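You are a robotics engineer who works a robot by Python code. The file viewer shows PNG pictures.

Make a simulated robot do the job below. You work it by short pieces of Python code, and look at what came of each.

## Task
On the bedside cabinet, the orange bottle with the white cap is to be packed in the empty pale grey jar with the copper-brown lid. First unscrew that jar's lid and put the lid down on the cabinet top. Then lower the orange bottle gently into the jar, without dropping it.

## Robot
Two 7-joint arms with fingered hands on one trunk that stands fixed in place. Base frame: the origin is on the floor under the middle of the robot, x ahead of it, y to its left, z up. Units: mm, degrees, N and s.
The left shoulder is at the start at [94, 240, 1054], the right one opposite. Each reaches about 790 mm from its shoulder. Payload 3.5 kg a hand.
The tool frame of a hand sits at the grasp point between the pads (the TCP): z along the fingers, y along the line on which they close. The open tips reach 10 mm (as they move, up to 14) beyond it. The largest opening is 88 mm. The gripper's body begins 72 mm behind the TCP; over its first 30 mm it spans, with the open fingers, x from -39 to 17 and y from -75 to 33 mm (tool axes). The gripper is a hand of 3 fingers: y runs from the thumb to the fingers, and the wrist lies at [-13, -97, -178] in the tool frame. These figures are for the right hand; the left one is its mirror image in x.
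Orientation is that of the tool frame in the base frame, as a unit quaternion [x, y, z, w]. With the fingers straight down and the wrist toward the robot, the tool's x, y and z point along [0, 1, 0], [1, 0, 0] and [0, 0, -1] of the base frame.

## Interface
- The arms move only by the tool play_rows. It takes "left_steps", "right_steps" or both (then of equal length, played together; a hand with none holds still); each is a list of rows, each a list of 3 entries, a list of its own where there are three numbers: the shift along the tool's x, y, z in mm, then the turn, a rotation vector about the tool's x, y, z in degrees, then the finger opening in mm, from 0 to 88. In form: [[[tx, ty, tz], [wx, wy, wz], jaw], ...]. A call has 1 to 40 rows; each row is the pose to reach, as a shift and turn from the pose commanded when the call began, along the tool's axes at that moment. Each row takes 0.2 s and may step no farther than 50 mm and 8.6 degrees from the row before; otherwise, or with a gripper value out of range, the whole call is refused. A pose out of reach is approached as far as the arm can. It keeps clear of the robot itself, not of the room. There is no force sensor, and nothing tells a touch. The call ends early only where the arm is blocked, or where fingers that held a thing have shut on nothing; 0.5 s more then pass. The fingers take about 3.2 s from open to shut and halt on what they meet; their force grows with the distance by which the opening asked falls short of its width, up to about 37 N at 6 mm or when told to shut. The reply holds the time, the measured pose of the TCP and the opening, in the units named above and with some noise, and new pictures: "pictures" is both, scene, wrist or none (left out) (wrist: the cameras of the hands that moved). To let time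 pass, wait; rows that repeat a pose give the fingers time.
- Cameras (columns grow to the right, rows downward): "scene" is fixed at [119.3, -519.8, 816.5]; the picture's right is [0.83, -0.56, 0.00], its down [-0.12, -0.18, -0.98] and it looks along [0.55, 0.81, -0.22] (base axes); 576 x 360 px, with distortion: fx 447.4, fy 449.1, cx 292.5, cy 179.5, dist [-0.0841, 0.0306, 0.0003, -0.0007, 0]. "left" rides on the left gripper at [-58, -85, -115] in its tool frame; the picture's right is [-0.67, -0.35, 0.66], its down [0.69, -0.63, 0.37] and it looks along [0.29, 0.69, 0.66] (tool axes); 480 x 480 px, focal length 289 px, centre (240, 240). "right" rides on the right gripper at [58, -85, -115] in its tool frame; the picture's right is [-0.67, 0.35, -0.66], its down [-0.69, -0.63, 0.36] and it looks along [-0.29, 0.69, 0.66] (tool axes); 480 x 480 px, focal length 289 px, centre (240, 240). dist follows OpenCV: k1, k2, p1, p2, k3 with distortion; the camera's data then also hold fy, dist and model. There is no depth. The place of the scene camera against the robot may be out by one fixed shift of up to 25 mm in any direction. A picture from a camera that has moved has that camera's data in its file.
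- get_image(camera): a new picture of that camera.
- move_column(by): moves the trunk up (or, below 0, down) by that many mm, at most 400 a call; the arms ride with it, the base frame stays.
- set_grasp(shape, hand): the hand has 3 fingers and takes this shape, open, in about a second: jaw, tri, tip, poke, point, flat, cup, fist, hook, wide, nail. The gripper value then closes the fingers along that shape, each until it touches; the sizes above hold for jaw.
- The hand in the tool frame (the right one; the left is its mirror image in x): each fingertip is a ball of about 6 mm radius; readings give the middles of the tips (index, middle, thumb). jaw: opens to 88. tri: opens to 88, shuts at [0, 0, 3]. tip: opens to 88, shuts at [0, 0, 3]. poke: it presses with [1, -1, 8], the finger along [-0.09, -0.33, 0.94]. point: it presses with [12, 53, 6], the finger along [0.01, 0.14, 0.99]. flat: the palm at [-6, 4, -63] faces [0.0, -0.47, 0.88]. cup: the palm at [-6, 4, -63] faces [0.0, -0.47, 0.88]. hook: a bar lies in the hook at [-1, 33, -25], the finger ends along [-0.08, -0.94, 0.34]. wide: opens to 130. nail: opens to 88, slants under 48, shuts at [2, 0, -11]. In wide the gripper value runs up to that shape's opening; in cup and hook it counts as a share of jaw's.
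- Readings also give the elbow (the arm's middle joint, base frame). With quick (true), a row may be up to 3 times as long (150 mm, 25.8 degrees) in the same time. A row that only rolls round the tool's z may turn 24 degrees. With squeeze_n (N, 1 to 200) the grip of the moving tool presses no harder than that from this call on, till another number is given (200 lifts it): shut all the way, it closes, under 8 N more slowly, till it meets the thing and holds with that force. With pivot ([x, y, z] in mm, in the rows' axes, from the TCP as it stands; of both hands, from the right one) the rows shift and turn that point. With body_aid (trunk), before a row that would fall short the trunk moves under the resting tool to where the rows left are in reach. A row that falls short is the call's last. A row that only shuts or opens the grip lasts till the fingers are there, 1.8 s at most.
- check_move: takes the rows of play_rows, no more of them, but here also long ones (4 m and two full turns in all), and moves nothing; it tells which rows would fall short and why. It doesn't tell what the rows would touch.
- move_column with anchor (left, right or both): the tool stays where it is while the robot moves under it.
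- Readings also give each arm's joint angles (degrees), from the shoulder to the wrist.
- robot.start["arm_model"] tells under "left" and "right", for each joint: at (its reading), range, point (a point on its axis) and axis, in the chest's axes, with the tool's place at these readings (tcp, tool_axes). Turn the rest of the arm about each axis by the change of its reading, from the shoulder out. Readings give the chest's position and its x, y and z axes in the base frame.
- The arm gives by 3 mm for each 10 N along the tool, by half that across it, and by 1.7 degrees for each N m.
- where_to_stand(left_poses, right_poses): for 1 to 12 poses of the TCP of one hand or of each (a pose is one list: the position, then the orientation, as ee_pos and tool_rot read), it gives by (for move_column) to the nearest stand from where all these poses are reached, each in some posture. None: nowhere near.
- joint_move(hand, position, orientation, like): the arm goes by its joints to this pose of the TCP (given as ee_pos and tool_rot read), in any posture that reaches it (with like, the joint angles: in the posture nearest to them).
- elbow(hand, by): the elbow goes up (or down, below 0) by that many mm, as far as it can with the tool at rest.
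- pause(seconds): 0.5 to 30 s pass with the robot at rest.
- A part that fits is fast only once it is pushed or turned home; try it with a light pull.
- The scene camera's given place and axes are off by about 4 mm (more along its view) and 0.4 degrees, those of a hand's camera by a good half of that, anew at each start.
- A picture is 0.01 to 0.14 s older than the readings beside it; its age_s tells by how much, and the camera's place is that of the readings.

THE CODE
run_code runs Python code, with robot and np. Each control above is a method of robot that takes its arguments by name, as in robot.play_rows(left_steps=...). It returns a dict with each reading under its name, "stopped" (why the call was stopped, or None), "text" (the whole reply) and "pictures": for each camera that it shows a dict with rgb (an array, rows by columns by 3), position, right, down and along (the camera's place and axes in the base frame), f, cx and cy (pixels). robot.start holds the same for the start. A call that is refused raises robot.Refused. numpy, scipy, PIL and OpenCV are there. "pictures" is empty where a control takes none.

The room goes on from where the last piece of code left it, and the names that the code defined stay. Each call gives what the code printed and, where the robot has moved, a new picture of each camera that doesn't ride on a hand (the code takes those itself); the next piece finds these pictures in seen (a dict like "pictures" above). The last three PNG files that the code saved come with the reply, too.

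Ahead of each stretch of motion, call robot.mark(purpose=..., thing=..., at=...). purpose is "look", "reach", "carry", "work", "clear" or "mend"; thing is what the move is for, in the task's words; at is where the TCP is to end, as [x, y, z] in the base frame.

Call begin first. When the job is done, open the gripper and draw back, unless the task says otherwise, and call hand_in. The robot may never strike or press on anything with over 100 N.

Request:
begin()

```text
The code runs in /workdir/runs/start0.
clock: 0.0
left_ee_pos: [467.6, 192.8, 812.3]
left_tool_rot: [0.707, 0.707, -0.001, -0.001]
left_grip_width: 87.7
left_shape: jaw
left_fingertips: [[-4.4, 49.0, 1.9], [8.1, 50.2, 2.5], [0.2, -50.8, 2.0]]
left_joint angles: [29.1, -1.9, 2.7, 133.9, 49.6, -142.5, 57.2]
left_elbow: [190.6, 216.2, 769.3]
right_ee_pos: [382.5, -131.4, 775.9]
right_tool_rot: [0.707, 0.707, 0.0, 0.0]
right_grip_width: 87.8
right_shape: jaw
right_fingertips: [[4.9, 48.4, 2.0], [-9.2, 49.8, 2.4], [0.1, -49.5, 1.1]]
right_joint angles: [19.6, 16.4, -28.4, 144.0, 49.1, -142.0, 90.0]
right_elbow: [146.6, -306.0, 764.2]
trunk travel left (down, up): [-146.0, 308.0]
chest position: [48.0, 0.3, 1062.6]
chest axes: [[0.9681, 0.0, -0.2506], [0.0, 1.0, 0.0001], [0.2506, -0.0001, 0.9681]]
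at 0 s; pictures: scene
```

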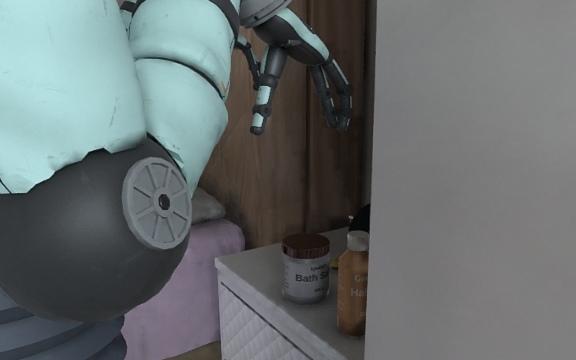

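```python
from PIL import Image
import json
print({k:v for k,v in robot.start.items() if k not in('pictures','text')})
ims={}
for c in ['scene','left','right']:
    r=robot.get_image(camera=c)
    print(r.keys())
    p=r['pictures'][c]; ims[c]=p
    print({k:v for k,v in p.items() if k!='rgb'})
    im=Image.fromarray(p['rgb']); im.resize((im.width*2,im.height*2),Image.LANCZOS).save(c+'.png')
```

```text
{'stopped': None, 'clock': 0.0, 'left_ee_pos': [467.6, 192.8, 812.3], 'left_tool_rot': [0.707, 0.707, -0.001, -0.001], 'left_grip_width': 87.7, 'left_shape': 'jaw', 'left_fingertips': [[-4.4, 49.0, 1.9], [8.1, 50.2, 2.5], [0.2, -50.8, 2.0]], 'left_joint angles': [29.1, -1.9, 2.7, 133.9, 49.6, -142.5, 57.2], 'left_elbow': [190.6, 216.2, 769.3], 'right_ee_pos': [382.5, -131.4, 775.9], 'right_tool_rot': [0.707, 0.707, 0.0, 0.0], 'right_grip_width': 87.8, 'right_shape': 'jaw', 'right_fingertips': [[4.9, 48.4, 2.0], [-9.2, 49.8, 2.4], [0.1, -49.5, 1.1]], 'right_joint angles': [19.6, 16.4, -28.4, 144.0, 49.1, -142.0, 90.0], 'right_elbow': [146.6, -306.0, 764.2], 'trunk travel left (down, up)': [-146.0, 308.0], 'chest position': [48.0, 0.3, 1062.6], 'chest axes': [[0.9681, 0.0, -0.2506], [0.0, 1.0, 0.0001], [0.2506, -0.0001, 0.9681]], 'arm_model': {'left': {'at': [29.08, -1.9, 2.66, 133.93, 49.6, -142.5, 57.23], 'range': [[-66.0, 170.0], [-23.0, 147.0], [-147.0, 147.0], [2.0, 144.0], [-164.0, 164.0], [-164.0, 164.0], [-172.0, 172.0]], 'point': [[36.7, 173.1, 0.6], [46.4, 239.8, 3.0], [88.1, 233.6, -76.9], [210.9, 216.4, -249.8], [266.7, 210.9, -172.0], [327.5, 206.4, 12.6], [370.6, 206.4, -21.5]], 'axis': [[0.0008, -0.9554, -0.2954], [0.8726, -0.1436, 0.4668], [-0.4618, 0.0684, 0.8843], [-0.1183, -0.9929, 0.015], [-0.3127, 0.0229, -0.9496], [-0.8443, -0.4686, -0.26], [-0.7837,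 0.0001, 0.6211]], 'slides': [False, False, False, False, False, False, False], 'tcp': [466.1, 193.7, -135.0], 'tool_axes': [[0.0001, 1.0, 0.0], [0.9677, -0.0001, 0.2521], [0.2521, 0.0, -0.9677]]}, 'right': {'at': [19.56, 16.39, -28.37, 143.99, 49.14, -142.02, 89.96], 'range': [[-66.0, 170.0], [-23.0, 147.0], [-147.0, 147.0], [2.0, 144.0], [-164.0, 164.0], [-164.0, 164.0], [-172.0, 172.0]], 'point': [[36.7, -172.9, 0.6], [43.4, -239.9, 1.8], [73.9, -263.9, -79.8], [168.9, -304.1, -265.9], [213.4, -247.1, -202.9], [254.8, -143.4, -43.8], [297.9, -143.4, -77.9]], 'axis': [[-0.0009, -0.9553, 0.2956], [-0.9414, -0.099, -0.3226], [0.3374, -0.2652, -0.9032], [0.4507, -0.7969, 0.4023], [0.213, 0.5337, 0.8184], [0.9296, 0.0009, 0.3686], [0.7842, 0.0, -0.6206]], 'slides': [False, False, False, False, False, False, False], 'tcp': [393.5, -130.8, -191.4], 'tool_axes': [[-0.0011, 1.0, -0.0013], [0.9675, 0.0014, 0.2528], [0.2528, -0.001, -0.9675]]}}}
dict_keys(['stopped', 'text', 'taken', 'pictures'])
{'position': array([ 119.3, -519.8,  816.5]), 'right': array([ 0.8296, -0.5584,  0.    ]), 'down': array([-0.1205, -0.179 , -0.9765]), 'along': array([ 0.5452,  0.81  , -0.2157]), 'f': 447.4, 'cx': 292.5, 'cy': 179.5, 'fy': 449.1, 'dist': array([-0.0841,  0.0306,  0.0003, -0.0007,  0.    ]), 'model': 'radial', 'age_s': 0.057}
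dict_keys(['stopped', 'text', 'taken', 'pictures'])
{'position': array([381.4, 136.5, 927.8]), 'right': array([-0.3492, -0.6695, -0.6556]), 'down': array([-0.6293,  0.686 , -0.3654]), 'along': array([ 0.6942,  0.2849, -0.6609]), 'f': 289.2, 'cx': 240.0, 'cy': 240.0, 'age_s': 0.027}
dict_keys(['stopped', 'text', 'taken', 'pictures'])
{'position': array([298.3, -71.9, 890.7]), 'right': array([ 0.3491, -0.6699,  0.6553]), 'down': array([-0.6304, -0.6853, -0.3647]), 'along': array([ 0.6934, -0.2857, -0.6615]), 'f': 289.2, 'cx': 240.0, 'cy': 240.0, 'age_s': 0.028}
at 0 s; pictures: scene.png, left.png, right.png
```

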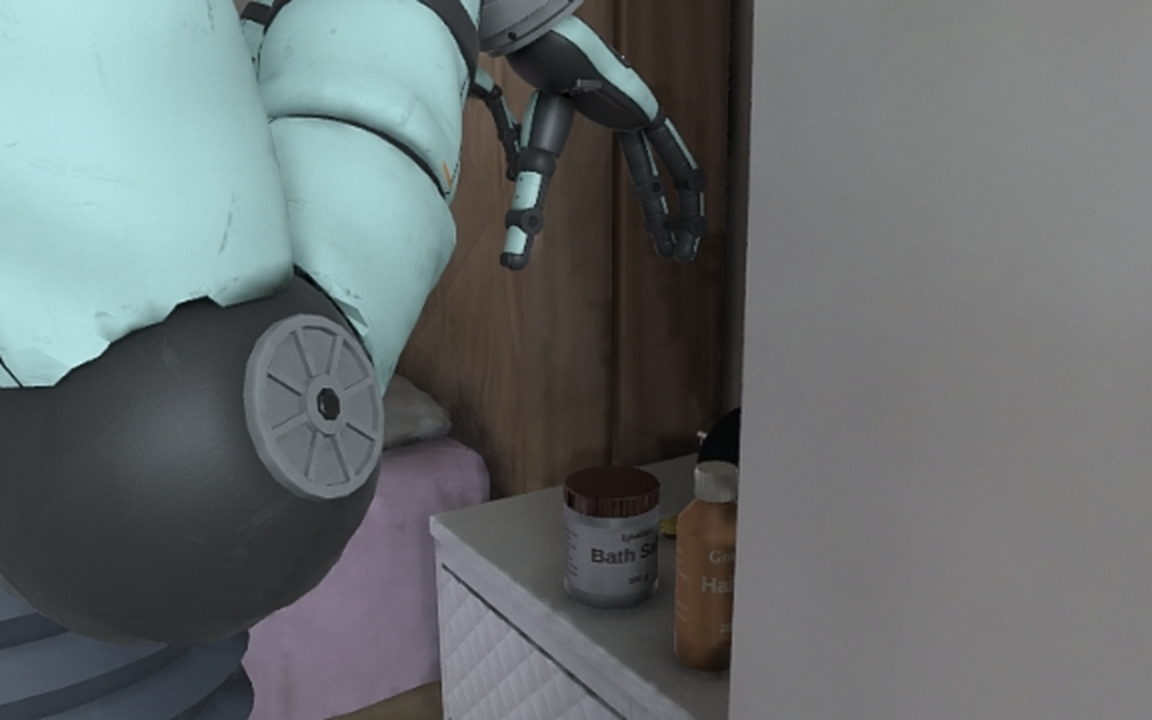

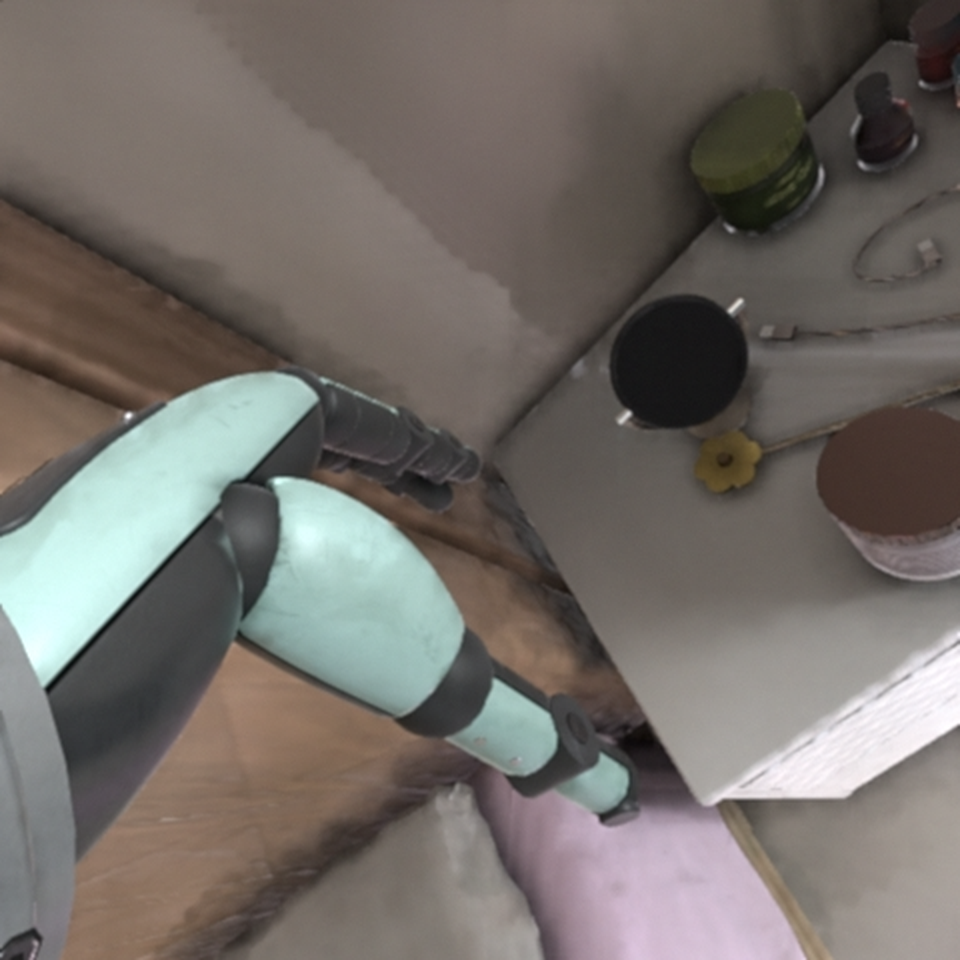

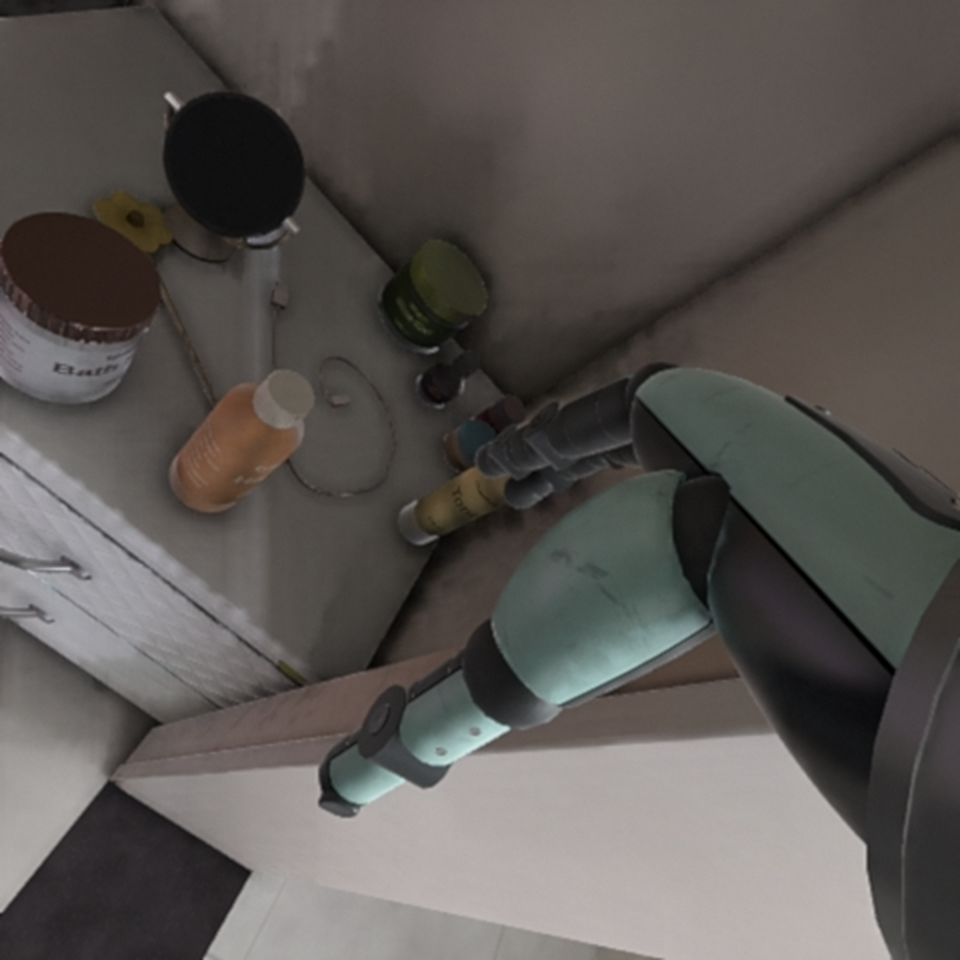

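```python
import cv2
from scipy.spatial.transform import Rotation as Rot
from scipy.optimize import least_squares
def proj(p,P):
    P=np.atleast_2d(np.array(P,float))-p['position']
    z=P@p['along']; x=P@p['right']/z; y=P@p['down']/z
    if 'dist' in p:
        k1,k2,p1,p2,k3=p['dist']; r2=x*x+y*y; s=1+k1*r2+k2*r2**2+k3*r2**3
        x,y=x*s+2*p1*x*y+p2*(r2+2*x*x), y*s+p1*(r2+2*y*y)+2*p2*x*y
    return np.stack([p['cx']+p['f']*x,p['cy']+p.get('fy',p['f'])*y],1)
def ray(p,u,v):
    if 'dist' in p:
        K=np.array([[p['f'],0,p['cx']],[0,p['fy'],p['cy']],[0,0,1]])
        x,y=cv2.undistortPoints(np.array([[[u,v]]],float),K,np.array(p['dist'],float))[0,0]
    else: x=(u-p['cx'])/p['f']; y=(v-p['cy'])/p['f']
    d=p['along']+x*p['right']+y*p['down']; return d/np.linalg.norm(d)
def onz(p,u,v,z):
    d=ray(p,u,v); return p['position']+d*(z-p['position'][2])/d[2]
def tri(obs):
    A=np.zeros((3,3));b=np.zeros(3)
    for p,u,v in obs:
        d=ray(p,u,v);M=np.eye(3)-np.outer(d,d);A+=M;b+=M@p['position']
    X=np.linalg.solve(A,b)
    return X,[ (proj(p,X)[0]-[u,v]).round(1) for p,u,v in obs]
def crop(p,box,s,name,gam=0.6,pts=None,grid=10):
    x0,y0,x1,y1=box
    a=(255*(p['rgb'][y0:y1,x0:x1]/255.)**gam).astype(np.uint8)
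    a=cv2.resize(a,None,fx=s,fy=s,interpolation=cv2.INTER_CUBIC)
    if grid:
      for u in range((x0//grid+1)*grid,x1,grid):
        X=int((u-x0+.5)*s); cv2.line(a,(X,0),(X,8),(255,255,0),1)
        if u%(2*grid)==0: cv2.putText(a,str(u),(X-12,22),0,0.4,(255,255,0),1)
      for v in range((y0//grid+1)*grid,y1,grid):
        Y=int((v-y0+.5)*s); cv2.line(a,(0,Y),(8,Y),(255,255,0),1)
        if v%(2*grid)==0: cv2.putText(a,str(v),(10,Y+4),0,0.4,(255,255,0),1)
    if pts is not None:
        for u,v in proj(p,pts):
            if np.isfinite(u) and abs(u)<5000 and abs(v)<5000: cv2.circle(a,(int((u-x0+.5)*s),int((v-y0+.5)*s)),1,(0,255,0),-1)
    Image.fromarray(a).save(name)
crop(ims['scene'],(200,190,400,360),6,'a.png')
crop(ims['left'],(280,120,480,320),5,'b.png')
crop(ims['right'],(0,80,200,280),5,'c.png')
S,L,R=ims['scene'],ims['left'],ims['right']
print('flower',tri([(L,362.5,229.5),(R,67.5,108.5)]))
print('corner FL',tri([(L,352,402),(S,215,258.5)]))
print('corner BL',tri([(L,246,229),(R,74,2)]))
print('plug',tri([(L,464,126),(R,169,200)]))
print('lid',tri([(L,452,235),(R,39.5,136),(S,306,241)]))
print('cap',tri([(R,145,196),(S,358,234)]))
```

```text
flower (array([656.50708428, 125.24022149, 479.80604469]), [array([0.1, 0.2]), array([ 0.3, -0.1])])
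corner FL (array([473.97019344, 309.99552157, 449.17884385]), [array([-0.8, -3.5]), array([-2.2,  0.2])])
corner BL (array([874.80958239, 306.17310508, 469.92381102]), [array([-0. , -0.2]), array([-0.3,  0. ])])
plug (array([678.9592458 , -87.06775877, 470.60526919]), [array([0.5, 1.2]), array([ 1. , -0.4])])
lid (array([533.33240837,  66.92229629, 552.0304219 ]), [array([-4.3, -0.2]), array([6.6, 4.3]), array([-4.2, -0.4])])
cap (array([542.3101219 , -59.00692795, 597.23706263]), [array([ 1.9, -0.7]), array([-1.4,  1. ])])
at 0 s; pictures: a.png, b.png, c.png
```

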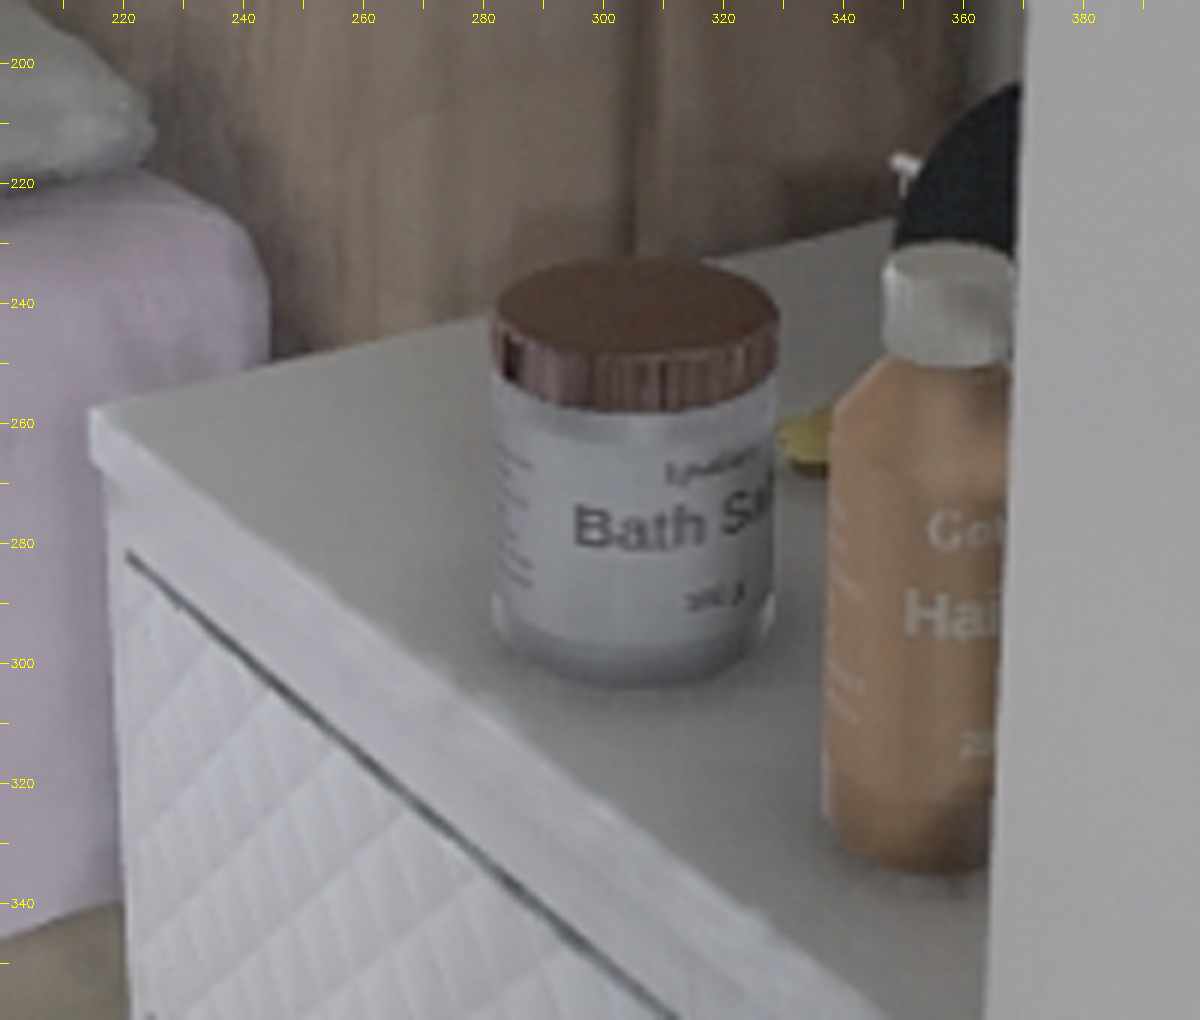

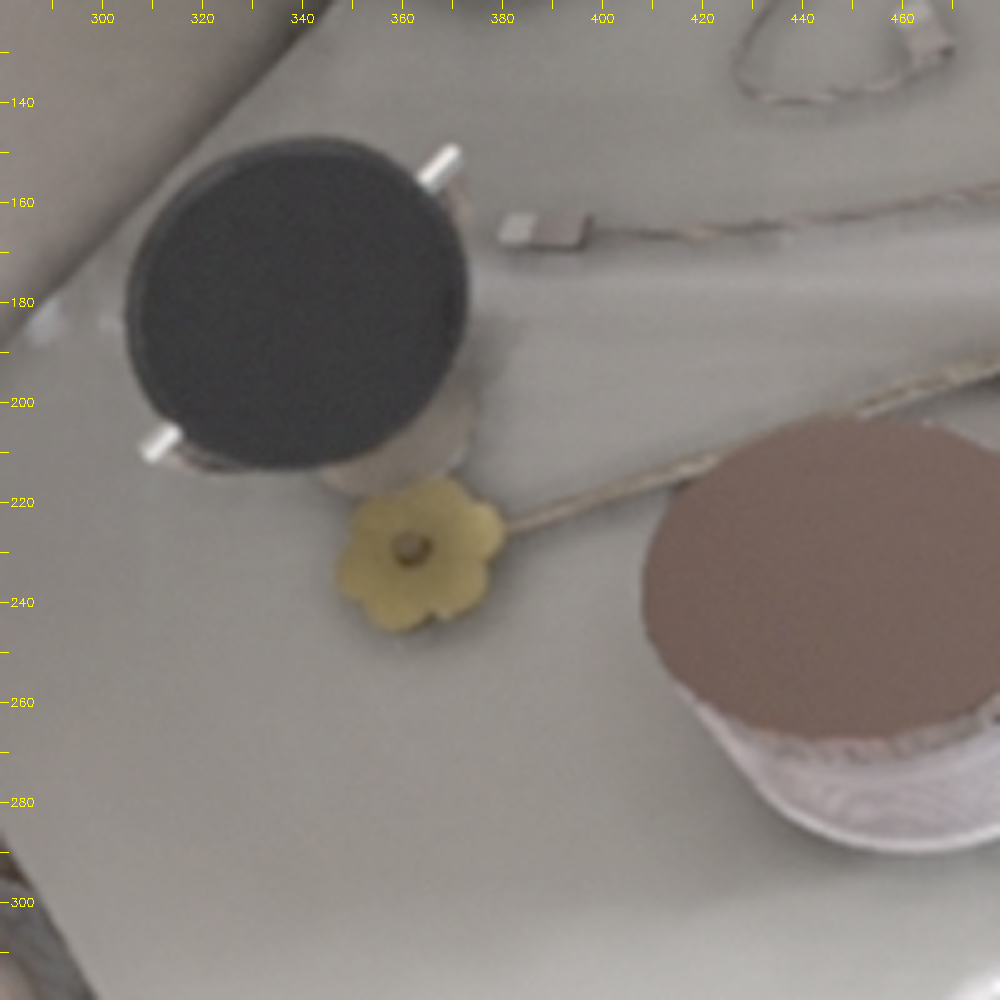

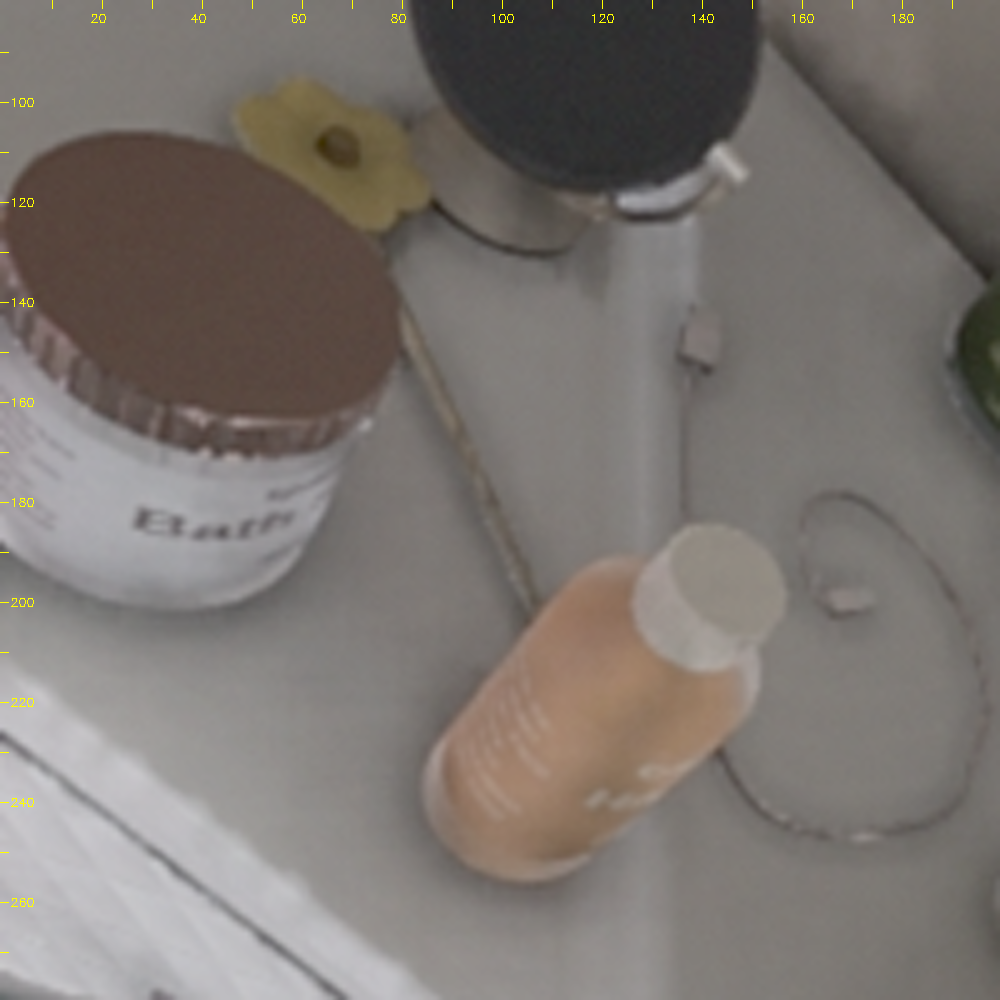

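```python
def px(pts,x0,y0,s): return np.array(pts,float)/s+[x0-.5,y0-.5]
lidL=px([(642,590),(660,520),(720,460),(800,420),(880,418),(950,432),(1000,458),(660,660),(720,710),(780,730),(850,738),(920,730),(990,705)],280,120,5)
lidR=px([(130,131),(200,142),(280,175),(350,225),(395,290),(400,340),(370,390),(320,412),(260,419),(190,405),(110,370),(50,320),(10,250),(15,185),(60,145)],0,80,5)
lidS=px([(496,310),(520,280),(580,262),(640,257),(700,263),(750,280),(779,310),(750,338),(700,350),(640,354),(570,348),(520,333)],200,190,6)
botL=px([(750,780),(800,822),(860,845),(920,852),(980,845)],280,120,5)
botR=px([(20,560),(90,595),(170,610),(240,598),(295,560)],0,80,5)
botS=px([(500,635),(550,672),(630,688),(710,675),(765,640)],200,190,6)
lbS=px([(520,392),(570,407),(640,413),(700,408),(750,393)],200,190,6)
lbR=px([(20,338),(90,408),(160,445),(250,460),(320,445)],0,80,5)
def circ(p,pts,c,z,r): return [np.linalg.norm(onz(p,u,v,z)[:2]-c)-r for u,v in pts]
def res(x):
    c=x[:2];zl,rl,zb,rb,zlb=x[2:7];S2=dict(S);S2['position']=S['position']+x[7:10]
    e=circ(L,lidL,c,zl,rl)+circ(R,lidR,c,zl,rl)+list(.5*np.array(circ(S2,lidS,c,zl,rl)))+circ(L,botL,c,zb,rb)+circ(R,botR,c,zb,rb)+list(.5*np.array(circ(S2,botS,c,zb,rb)+circ(S2,lbS,c,zlb,rl)))+circ(R,lbR,c,zlb,rl)
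    e+=list((proj(S2,onz(L,352,402,zb-1))[0]-[215,258]))
    return np.r_[e,x[7:10]/15]
o=least_squares(res,[533,67,552,40,467,38,535,0,0,0]);print(o.x.round(1),np.std(o.fun))
S2=dict(S);S2['position']=S['position']+o.x[7:10]
print('cap',tri([(R,145,195.3),(S2,357.5,233.5)]))
def plan(p,z,name,xr=(400,920),yr=(-360,360),s=1.5,gam=.6):
    ys=np.arange(yr[1],yr[0],-1/s); xs=np.arange(xr[1],xr[0],-1/s)
    Y,X=np.meshgrid(ys,xs); P=np.stack([X.ravel(),Y.ravel(),np.full(X.size,z)],1)
    uv=proj(p,P).astype(np.float32).reshape(X.shape+(2,))
    a=cv2.remap((255*(p['rgb']/255.)**gam).astype(np.uint8),uv[...,0],uv[...,1],cv2.INTER_CUBIC)
    for x in range(int(np.ceil(xr[0]/50))*50,xr[1],50):
        for y in range(int(np.ceil(yr[0]/50))*50,yr[1],50):
            q=(int((yr[1]-y)*s),int((xr[1]-x)*s)); cv2.drawMarker(a,q,(0,255,0),0,6)
            if x%100==0 and y%100==0: cv2.putText(a,f'{x},{y}',q,0,.35,(255,255,0),1)
    Image.fromarray(a).save(name)
plan(L,467,'a.png');plan(R,467,'b.png',xr=(200,920),yr=(-450,360),s=1.4)
```

```text
[529.7  69.5 562.6  38.6 466.1  38.7 545.7  -3.3  13.9   6.1] 0.66779442790861
cap (array([528.50922076, -58.20862368, 611.46015946]), [array([ 0., -0.]), array([-0.,  0.])])
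at 0 s; pictures: a.png, b.png
```

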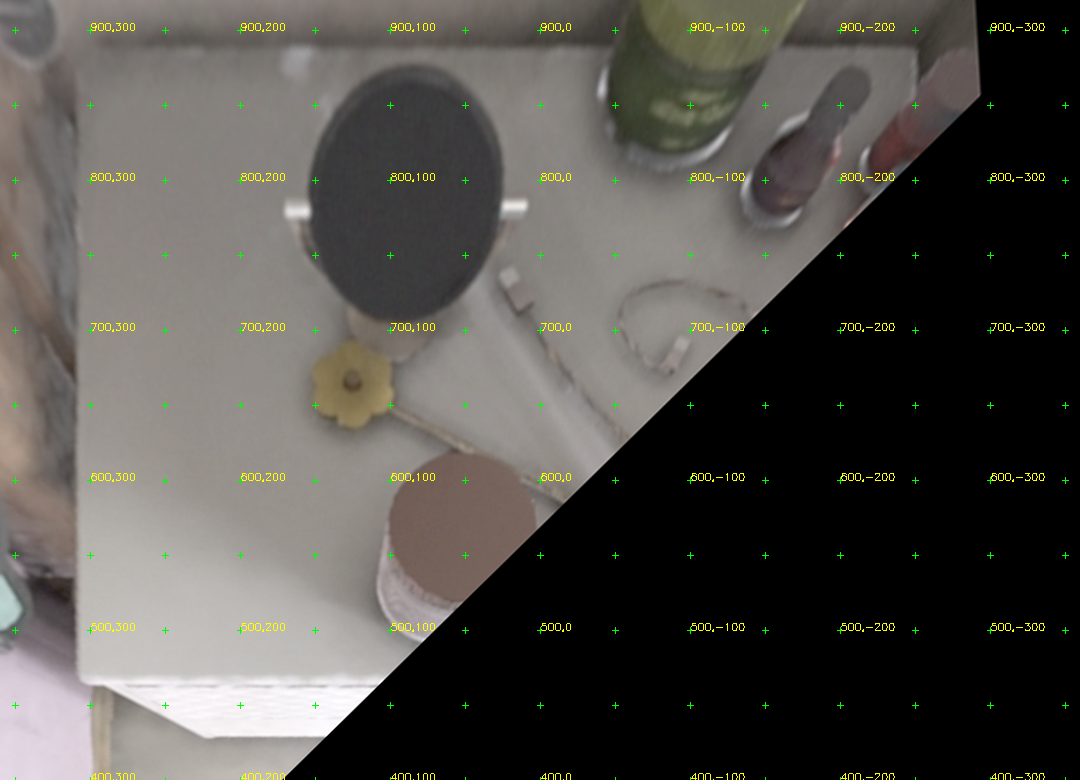

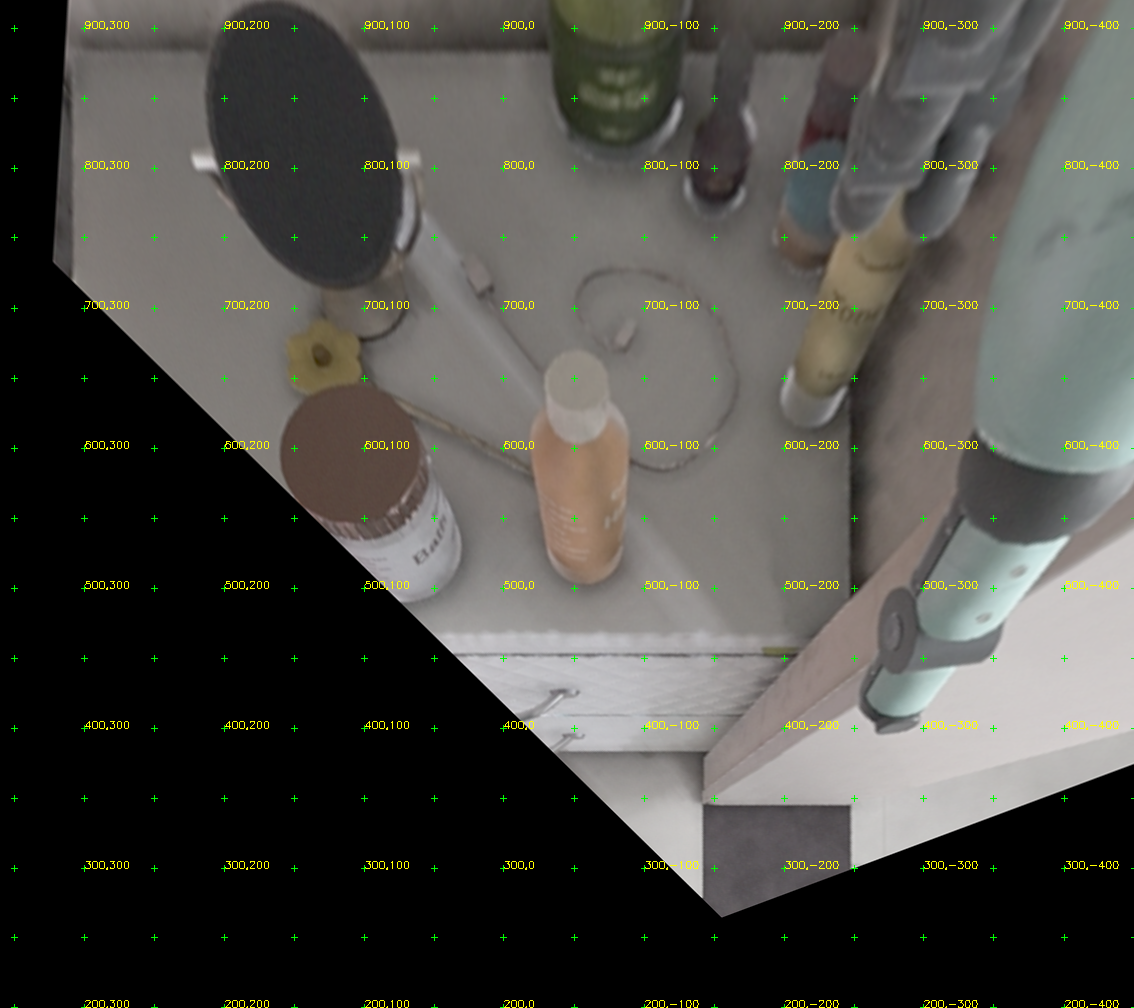

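```python
def virt(p,along,name,f=450,W=1100,H=1100,gam=.6,up=(0,0,1)):
    a=np.array(along,float);a/=np.linalg.norm(a);r=np.cross(a,up);r/=np.linalg.norm(r);d=np.cross(a,r)
    u,v=np.meshgrid(np.arange(W),np.arange(H))
    D=a+((u.ravel()-W/2)/f)[:,None]*r+((v.ravel()-H/2)/f)[:,None]*d
    uv=proj(p,p['position']+D*100); uv[D@p['along']<=0.05]=-100
    im=cv2.remap((255*(p['rgb']/255.)**gam).astype(np.uint8),uv[:,0].reshape(H,W).astype(np.float32),uv[:,1].reshape(H,W).astype(np.float32),cv2.INTER_CUBIC)
    Image.fromarray(im).save(name)
    return dict(position=p['position'],along=a,right=r,down=d,f=f,cx=W/2,cy=H/2,rgb=im)
VL=virt(L,L['along'],'a.png');VR=virt(R,R['along'],'b.png')
print(onz(R,55,388,0),onz(R,79,362,0))
d=ray(S2,371,190);print(S2['position']+d*(400-S2['position'][0])/d[0])
print('mirror pins',tri([(L,309,210),(R,83,47),(S2,348.5,216)]),tri([(L,370,150),(R,147.5,114.5)]))
```

```text
[ 401.94490268 -217.99761576    0.        ] [ 474.23970266 -224.24731242    0.        ]
[ 400.         -213.9626815   724.19056003]
mirror pins (array([706.43745715, 163.30867199, 550.56995463]), [array([0.4, 1. ]), array([ 0.9, -0.2]), array([ 0.2, -0.2])]) (array([706.21593061,  35.04009271, 552.59249704]), [array([0.4, 0.9]), array([ 0.9, -0.4])])
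at 0 s; pictures: a.png, b.png
```

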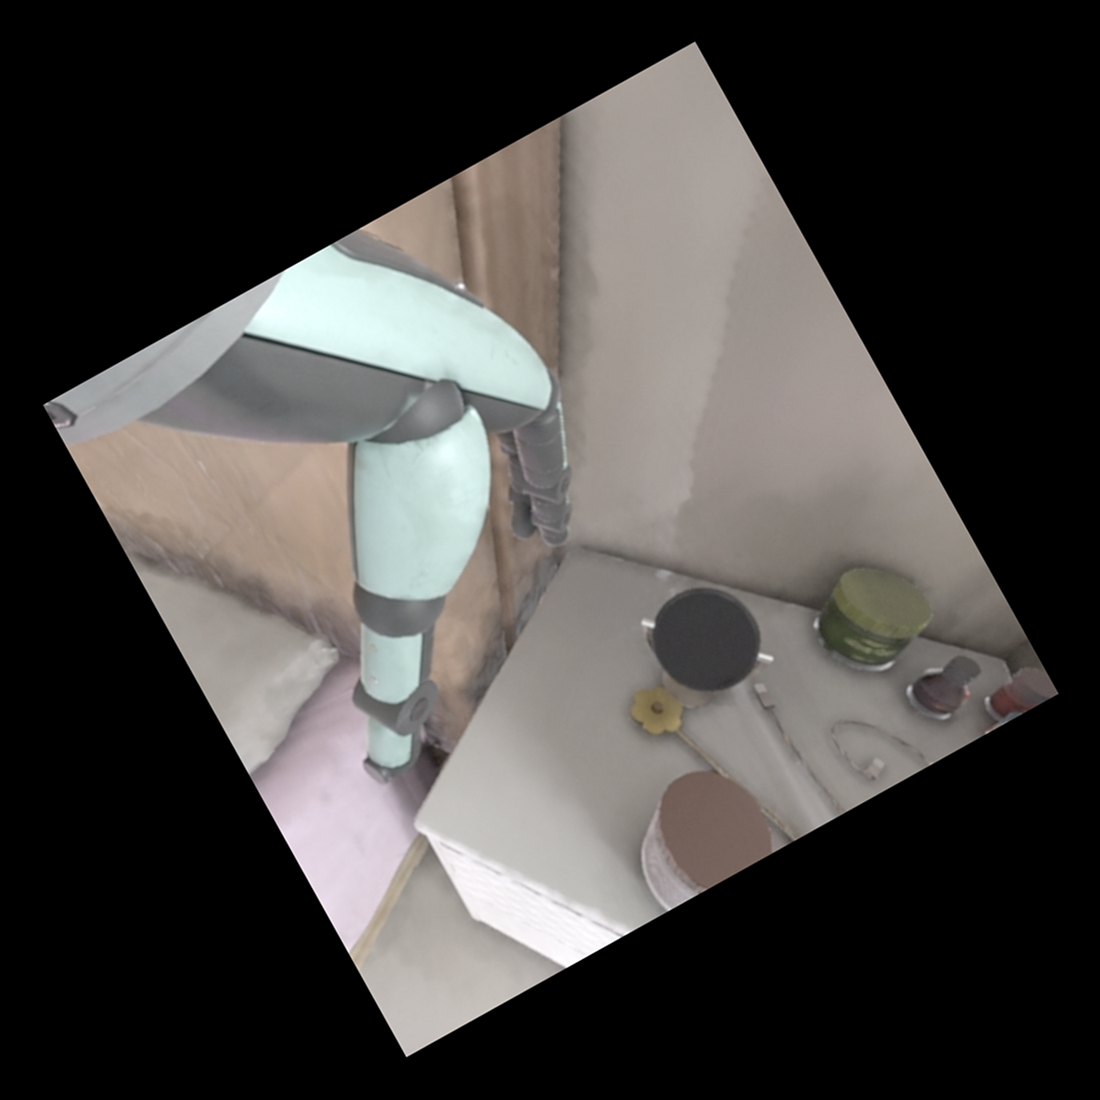

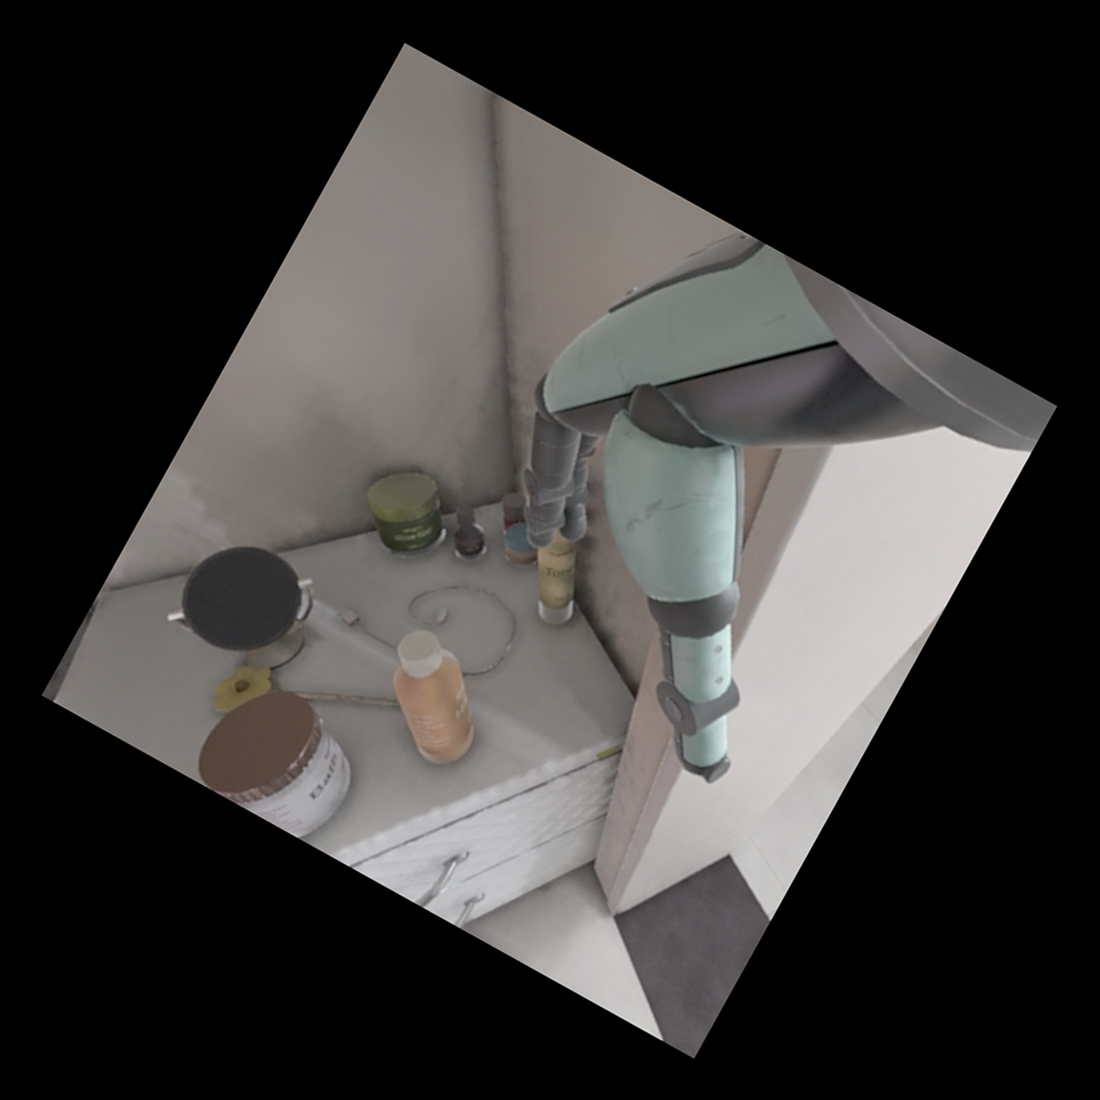

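```python
st=dict(robot.start); AM=robot.start['arm_model']
R0=np.array([[0,1,0],[1,0,0],[0,0,-1]],float).T
def Rz(a): return Rot.from_euler('z',a,degrees=True).as_matrix()
def Ry(a): return Rot.from_euler('y',a,degrees=True).as_matrix()
def Rtop(phi): return Rz(phi)@R0
def Rside(hand,az,pitch):
    y=np.array([0,1.,0]) if hand=='left' else np.array([0,-1.,0]); z=np.array([1.,0,0])
    return Rz(az)@Ry(pitch)@np.stack([np.cross(y,z),y,z],1)
def meas(h,s=None):
    s=s or st; return np.array(s[h+'_ee_pos'],float),Rot.from_quat(s[h+'_tool_rot']).as_matrix()
cmd={h:meas(h) for h in('left','right')}
def row(h,P,Rm,g):
    p0,r0=cmd[h]; return [[float(v) for v in r0.T@(np.array(P)-p0)],[float(v) for v in Rot.from_matrix(r0.T@Rm).as_rotvec(degrees=True)],float(g)]
def pose(P,Rm): return [float(v) for v in list(P)+list(Rot.from_matrix(Rm).as_quat())]
def fk(h,q,s=None,dz=0):
    s=s or st; m=AM[h]; C=np.array(s['chest axes']).T; c=np.array(s['chest position'])+[0,0,dz]
    Rr=np.eye(3);t=np.zeros(3);pts=[]
    for i in range(7):
        a=np.array(m['axis'][i]);p=np.array(m['point'][i]);pts.append(c+C@(Rr@p+t))
        Q=Rot.from_rotvec(a/np.linalg.norm(a)*np.radians(q[i]-m['at'][i])).as_matrix()
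        t=t+Rr@(p-Q@p);Rr=Rr@Q
    return c+C@(Rr@np.array(m['tcp'])+t),C@Rr@np.array(m['tool_axes']).T,np.array(pts)
for h in cmd: print(fk(h,st[h+'_joint angles']))
J=np.array([529.7,69.5,0])
for h in cmd:
  for sg in(1,-1):
    rows=[row(h,J+[0,0,640],Rtop(0),88)]+[row(h,J+[0,0,556],Rtop(sg*a),88) for a in range(0,301,20)]
    print(h,sg,robot.check_move(**{h+'_steps':rows})['text'])
for h,az in(('left',-50),('right',40)):
  for pit in (10,20,30):
    print(h,pit,robot.where_to_stand(**{h+'_poses':[pose(J+[0,0,503],Rside(h,az,pit))]})['text'])
    print(robot.check_move(**{h+'_steps':[row(h,J+[0,0,503],Rside(h,az,pit),88)]})['text'])
```

```text
(array([465.52063248, 194.1902931 , 815.08878694]), array([[-4.08599702e-05,  1.00000697e+00,  1.31820698e-03],
       [ 9.99999975e-01,  1.22241418e-05,  2.87447204e-04],
       [ 2.65409264e-04,  1.31821788e-03, -1.00000693e+00]]), array([[  83.67963   ,  173.39994   , 1054.00115   ],
       [  93.6783383 ,  240.09869851, 1053.90206778],
       [ 114.05382833,  233.90240834,  966.10718616],
       [ 189.67433138,  216.72714785,  767.97204202],
       [ 263.20839275,  211.26788461,  829.28966602],
       [ 368.37038644,  206.82829221,  992.73994267],
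       [ 401.53977271,  206.84464042,  948.91910504]]))
(array([ 381.13931985, -130.33221319,  778.91342084]), array([[-1.09789947e-03,  9.99985828e-01,  3.33663125e-03],
       [ 1.00000076e+00,  1.08153987e-03, -5.03843242e-04],
       [-4.83918864e-04,  3.33747734e-03, -9.99985843e-01]]), array([[  83.67963   , -172.60006   , 1053.96655   ],
       [  90.48036076, -239.59879567, 1053.44365698],
       [  99.62220737, -263.59951243,  966.81015914],
       [ 145.09395664, -303.78528426,  762.86751372],
       [ 203.88606249, -246.74419543,  812.74746385],
       [ 283.66105968, -142.98961526,  956.45398065],
       [ 316.88698949, -142.97836945,  912.67599835]]))
left 1 left hand would fall short: row 7, 8, 9, 10, 11, 12, 13, 14 (row 7: the arm is stretched; short by 1.0 mm and 7.0 degrees; another posture of the arm reaches the last pose; with body_aid the robot looks for a place from which the rows are in reach)
left fingertips at the last pose, as now bent (base frame): [[550.0, 25.0, 556.0], [562.0, 32.0, 555.0], [504.0, 114.0, 557.0]]
left -1 left hand would fall short: row 9, 10, 11, 12, 13, 14, 15, 16, 17 (row 9: the arm is stretched; short by 1.0 mm and 18.0 degrees; another posture of the arm reaches the last pose; with body_aid the robot looks for a place from which the rows are in reach)
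left fingertips at the last pose, as now bent (base frame): [[558.0, 110.0, 556.0], [547.0, 118.0, 555.0], [504.0, 27.0, 557.0]]
right 1 right hand would fall short: row 7, 8, 9, 10, 11, 12, 13, 14, 15, 16, 17 (row 7: the arm is stretched; short by 2.0 mm and 5.0 degrees; no clear posture reaches the last pose from here; with body_aid the robot looks for a place from which the rows are in reach)
right fingertips at the last pose, as now bent (base frame): [[558.0, 30.0, 556.0], [546.0, 22.0, 555.0], [504.0, 113.0, 557.0]]
right -1 right hand would fall short: row 4, 5, 6, 7, 8, 9, 10, 11, 12, 13, 14, 15 (row 4: the arm would meet the robot's body; short by 0.0 mm and 5.0 degrees; another posture of the arm reaches the last pose; with body_aid the robot looks for a place from which the rows are in reach)
right fingertips at the last pose, as now bent (base frame): [[549.0, 115.0, 556.0], [562.0, 109.0, 555.0], [504.0, 27.0, 557.0]]
left 10 by: -100.0
left hand would fall short: row 1 (row 1: the arm is stretched; short by 4.0 mm and 1.0 degrees; the last pose is in reach with the trunk moved by -50.0 mm; with body_aid the robot looks for a place from which the rows are in reach)
left fingertips at the last pose, as now bent (base frame): [[569.0, 100.0, 510.0], [569.0, 101.0, 496.0], [492.0, 37.0, 505.0]]
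left 20 by: -100.0
every row is in reach
left fingertips at the last pose, as now bent (base frame): [[569.0, 99.0, 509.0], [568.0, 103.0, 496.0], [492.0, 38.0, 505.0]]
left 30 by: -100.0
left hand would fall short: row 1 (row 1: joint 7 at its end (1 is at the shoulder); short by 15.0 mm and 3.0 degrees; another posture of the arm reaches the last pose; with body_aid the robot looks for a place from which the rows are in reach)
left fingertips at the last pose, as now bent (base frame): [[570.0, 99.0, 509.0], [567.0, 104.0, 496.0], [492.0, 38.0, 504.0]]
right 10 by: -100.0
right hand would fall short: row 1 (row 1: the arm would meet the robot's body; short by 112.0 mm and 28.0 degrees; the last pose is in reach with the trunk moved by -100.0 mm; with body_aid the robot looks for a place from which the rows are in reach)
right fingertips at the last pose, as now bent (base frame): [[563.0, 34.0, 510.0], [562.0, 33.0, 496.0], [498.0, 109.0, 505.0]]
right 20 by: -100.0
right hand would fall short: row 1 (row 1: joint 7 at its end (1 is at the shoulder); short by 68.0 mm and 15.0 degrees; the last pose is in reach with the trunk moved by -100.0 mm; with body_aid the robot looks for a place from which the rows are in reach)
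right fingertips at the last pose, as now bent (base frame): [[564.0, 35.0, 509.0], [561.0, 32.0, 496.0], [498.0, 109.0, 505.0]]
right 30 by: -100.0
right hand would fall short: row 1 (row 1: joint 7 at its end (1 is at the shoulder); short by 43.0 mm and 9.0 degrees; the last pose is in reach with the trunk moved by -50.0 mm; with body_aid the robot looks for a place from which the rows are in reach)
right fingertips at the last pose, as now bent (base frame): [[564.0, 35.0, 508.0], [560.0, 31.0, 496.0], [498.0, 109.0, 504.0]]
at 0 s; pictures: scene
```

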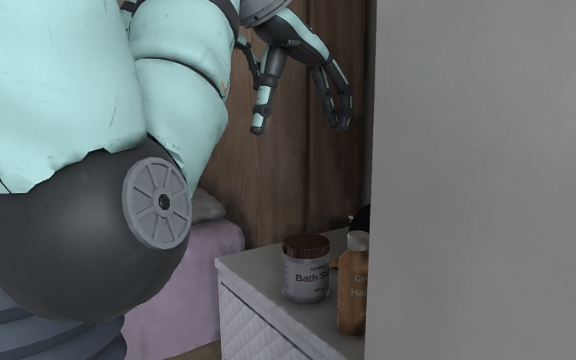

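```python
def ik(h,P,Rm,q0,s=None,dz=0,w=0.02,lim=True):
    rg=np.array(AM[h]['range']); 
    if not lim: rg=rg.copy(); rg[4:]=[[-900,900],[-164,164],[-900,900]]
    q0=np.clip(np.array(q0,float),rg[:,0]+.01,rg[:,1]-.01)
    def f(q):
        p,r,_=fk(h,q,s,dz); return np.r_[p-P,Rot.from_matrix(r@Rm.T).as_rotvec(degrees=True)*4,w*(q-q0)*[2,3,3,1,.5,.5,.5]]
    o=least_squares(f,q0,bounds=(rg[:,0],rg[:,1]),max_nfev=30); return o.x,np.linalg.norm(o.fun[:6])
def follow(h,wps,q0,s=None,dz=0,n=5,lim=False,lab=None):
    q=np.array(q0,float); p,r,_=fk(h,q,s,dz)
    for k,(P,Rm) in enumerate(wps):
        rv=Rot.from_matrix(Rm@r.T).as_rotvec()
        m=n if k==0 else 2
        for t in np.linspace(0,1,m+1)[1:]:
            q,e=ik(h,p+(P-p)*t,Rot.from_rotvec(rv*t).as_matrix()@r,q,s,dz,lim=lim)
        p,r=P,Rm; pts=fk(h,q,s,dz)[2]
        print(h,lab[k] if lab is not None else k,q.round(0),round(e,1),'elb',pts[3].round(0),'wr',pts[5].round(0))
    return q
np.set_printoptions(suppress=True,linewidth=160)
for h,azs in(('left',(-30,-50,-70,-90)),('right',(20,35,50))):
  for az in azs:
    for pit in (15,30):
        follow(h,[(J+[0,0,503],Rside(h,az,pit))],st[h+'_joint angles'],dz=-110,lab=[(az,pit)])
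for h in cmd:
  for sg in(1,-1):
    A=[sg*a for a in range(0,181,30)]
    follow(h,[(J+[0,0,556],Rtop(a)) for a in A],st[h+'_joint angles'],dz=-110,lab=A)
for h in cmd:
  print(h,[(a,robot.where_to_stand(**{h+'_poses':[pose(J+[0,0,556],Rtop(a))]})['text']) for a in range(-180,180,30)])
```

```text
left (-30, 15) [   9.  -12.  -14.   74. -103.  -32.  194.] 0.0 elb [ 84. 170. 649.] wr [330.  73. 537.]
left (-30, 30) [  9. -13. -15.  83. -64. -38. 148.] 0.0 elb [ 82. 165. 651.] wr [342.  66. 581.]
left (-50, 15) [  9.  -5. -10.  79.  15.   5.  57.] 0.0 elb [ 84. 208. 643.] wr [343. 141. 537.]
left (-50, 30) [  8. -10.  -7.  88.  -9. -18.  78.] 0.0 elb [ 78. 183. 647.] wr [352. 130. 581.]
left (-70, 15) [ 14.  -4.   3.  75.  98. -33. -12.] 0.0 elb [112. 215. 643.] wr [379. 201. 537.]
left (-70, 30) [ 13.  -4.  -1.  85.  55. -33.  22.] 0.0 elb [104. 214. 642.] wr [384. 187. 581.]
left (-90, 15) [ 25.   1.   9.  63. 104. -61.  -6.] 0.0 elb [169. 238. 651.] wr [433. 245. 537.]
left (-90, 30) [ 22.  -0.   6.  76.  79. -57.   7.] 0.0 elb [153. 233. 647.] wr [433. 230. 581.]
right (20, 15) [ 41. -19. -49.  32. -51. -87. 223.] 0.1 elb [ 206. -100.  699.] wr [332. 101. 537.]
right (20, 30) [ 39. -15. -50.  48. -33. -89. 199.] 0.0 elb [ 206. -121.  689.] wr [346. 106. 581.]
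right (35, 15) [ 31.  -9. -47.  53. -66. -65. 206.] 0.0 elb [ 179. -159.  665.] wr [331.  48. 537.]
right (35, 30) [ 31.  -7. -48.  63. -43. -70. 179.] 0.0 elb [ 183. -167.  664.] wr [343.  57. 581.]
right (50, 15) [ 27.  -2. -43.  62. -77. -42. 196.] 0.0 elb [ 168. -198.  654.] wr [343.  -2. 537.]
right (50, 30) [ 28.  -1. -44.  71. -44. -49. 160.] 0.0 elb [ 172. -202.  654.] wr [352.   9. 581.]
left 0 [ 27.  -9. -12.  98.   8. -90.  45.] 0.0 elb [171. 175. 659.] wr [433.  82. 734.]
left 30 [  31.  -13.  -15.   90.   -6. -103.   82.] 0.0 elb [185. 150. 670.] wr [439.  32. 734.]
left 60 [  40.  -15.  -13.   77.   -1. -125.  124.] 0.0 elb [222. 130. 692.] wr [470.  -8. 734.]
left 90 [  53.  -15.   -9.   60.   23. -150.  173.] 0.0 elb [270. 119. 727.] wr [517. -27. 734.]
left 120 [  67.  -14.    3.   39.   46. -164.  216.] 0.1 elb [315. 110. 774.] wr [567. -21. 734.]
left 150 [  82.   -8.    5.   11.   54. -143.  231.] 1.4 elb [363. 120. 842.] wr [606.  11. 735.]
left 180 [  81.   -3.    6.   11.   68. -139.  253.] 2.0 elb [373. 144. 843.] wr [624.  58. 735.]
left 0 [ 27.  -9. -12.  98.   8. -90.  45.] 0.0 elb [171. 175. 659.] wr [433.  82. 734.]
left -30 [ 29.  -4.  -7.  98.  33. -90.  12.] 0.0 elb [185. 201. 658.] wr [452. 129. 734.]
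left -60 [ 35.   0.  -2.  90.  59. -99. -14.] 0.0 elb [219. 221. 669.] wr [492. 160. 734.]
left -90 [  44.    3.   -0.   76.   79. -115.  -34.] 0.0 elb [264. 225. 693.] wr [542. 166. 734.]
left -120 [  55.    3.   -0.   59.   92. -133.  -50.] 0.0 elb [310. 213. 730.] wr [589. 147. 734.]
left -150 [  67.    2.   -1.   38.   94. -146.  -70.] 0.0 elb [347. 186. 778.] wr [620. 107. 734.]
left -180 [  81.   -2.   -2.   11.   76. -139. -107.] 2.0 elb [372. 144. 842.] wr [624.  58. 735.]
right 0 [ 48.  -2. -42.  78.  20. -97.  85.] 0.0 elb [ 267. -175.  702.] wr [433.  57. 734.]
right 30 [ 47.   4. -39.  82.  32. -81.  47.] 0.0 elb [ 269. -208.  698.] wr [452.  10. 734.]
right 60 [ 50.   7. -36.  77.  56. -75.   7.] 0.0 elb [ 289. -223.  711.] wr [492. -21. 734.]
right 90 [ 59.   7. -34.  62.  82. -82. -29.] 0.0 elb [ 321. -211.  741.] wr [542. -27. 734.]
right 120 [ 72.   1. -35.  35. 102. -96. -61.] 0.0 elb [ 353. -160.  796.] wr [589.  -8. 734.]
right 150 [  85.   -6.  -45.   11.  116. -107.  -89.] 21.9 elb [ 358. -104.  847.] wr [595.  20. 744.]
right 180 [  88.   -9.  -60.   11.  125. -117. -106.] 43.3 elb [350. -86. 853.] wr [581.  54. 755.]
right 0 [ 48.  -2. -42.  78.  20. -97.  85.] 0.0 elb [ 267. -175.  702.] wr [433.  57. 734.]
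right -30 [  56.   -9.  -43.   64.   24. -116.  124.] 0.0 elb [ 281. -132.  728.] wr [439. 107. 734.]
right -60 [  70.  -16.  -42.   39.   40. -127.  160.] 0.0 elb [303. -81. 783.] wr [470. 147. 734.]
right -90 [  86.  -21.  -49.   11.   66. -121.  182.] 18.8 elb [309. -37. 847.] wr [500. 150. 742.]
right -120 [  89.  -17.  -63.   11.  100. -127.  211.] 41.5 elb [323. -49. 853.] wr [528. 126. 754.]
right -150 [  90.  -12.  -72.   11.  125. -124.  234.] 50.3 elb [338. -67. 856.] wr [557.  92. 759.]
right -180 [  90.   -8.  -77.   11.  141. -115.  253.] 43.3 elb [350. -86. 854.] wr [581.  54. 755.]
left [(-180, 'by: -100.0'), (-150, 'by: -100.0'), (-120, 'by: -100.0'), (-90, 'by: -100.0'), (-60, 'by: -100.0'), (-30, 'by: -100.0'), (0, 'by: -100.0'), (30, 'by: -100.0'), (60, 'by: 0.0'), (90, 'by: -100.0'), (120, 'by: -100.0'), (150, 'by: -100.0')]
right [(-180, 'by: None'), (-150, 'by: None'), (-120, 'by: None'), (-90, 'by: None'), (-60, 'by: None'), (-30, 'by: None'), (0, 'by: -100.0'), (30, 'by: -100.0'), (60, 'by: -100.0'), (90, 'by: -100.0'), (120, 'by: -100.0'), (150, 'by: None')]
at 0 s; pictures: scene
```

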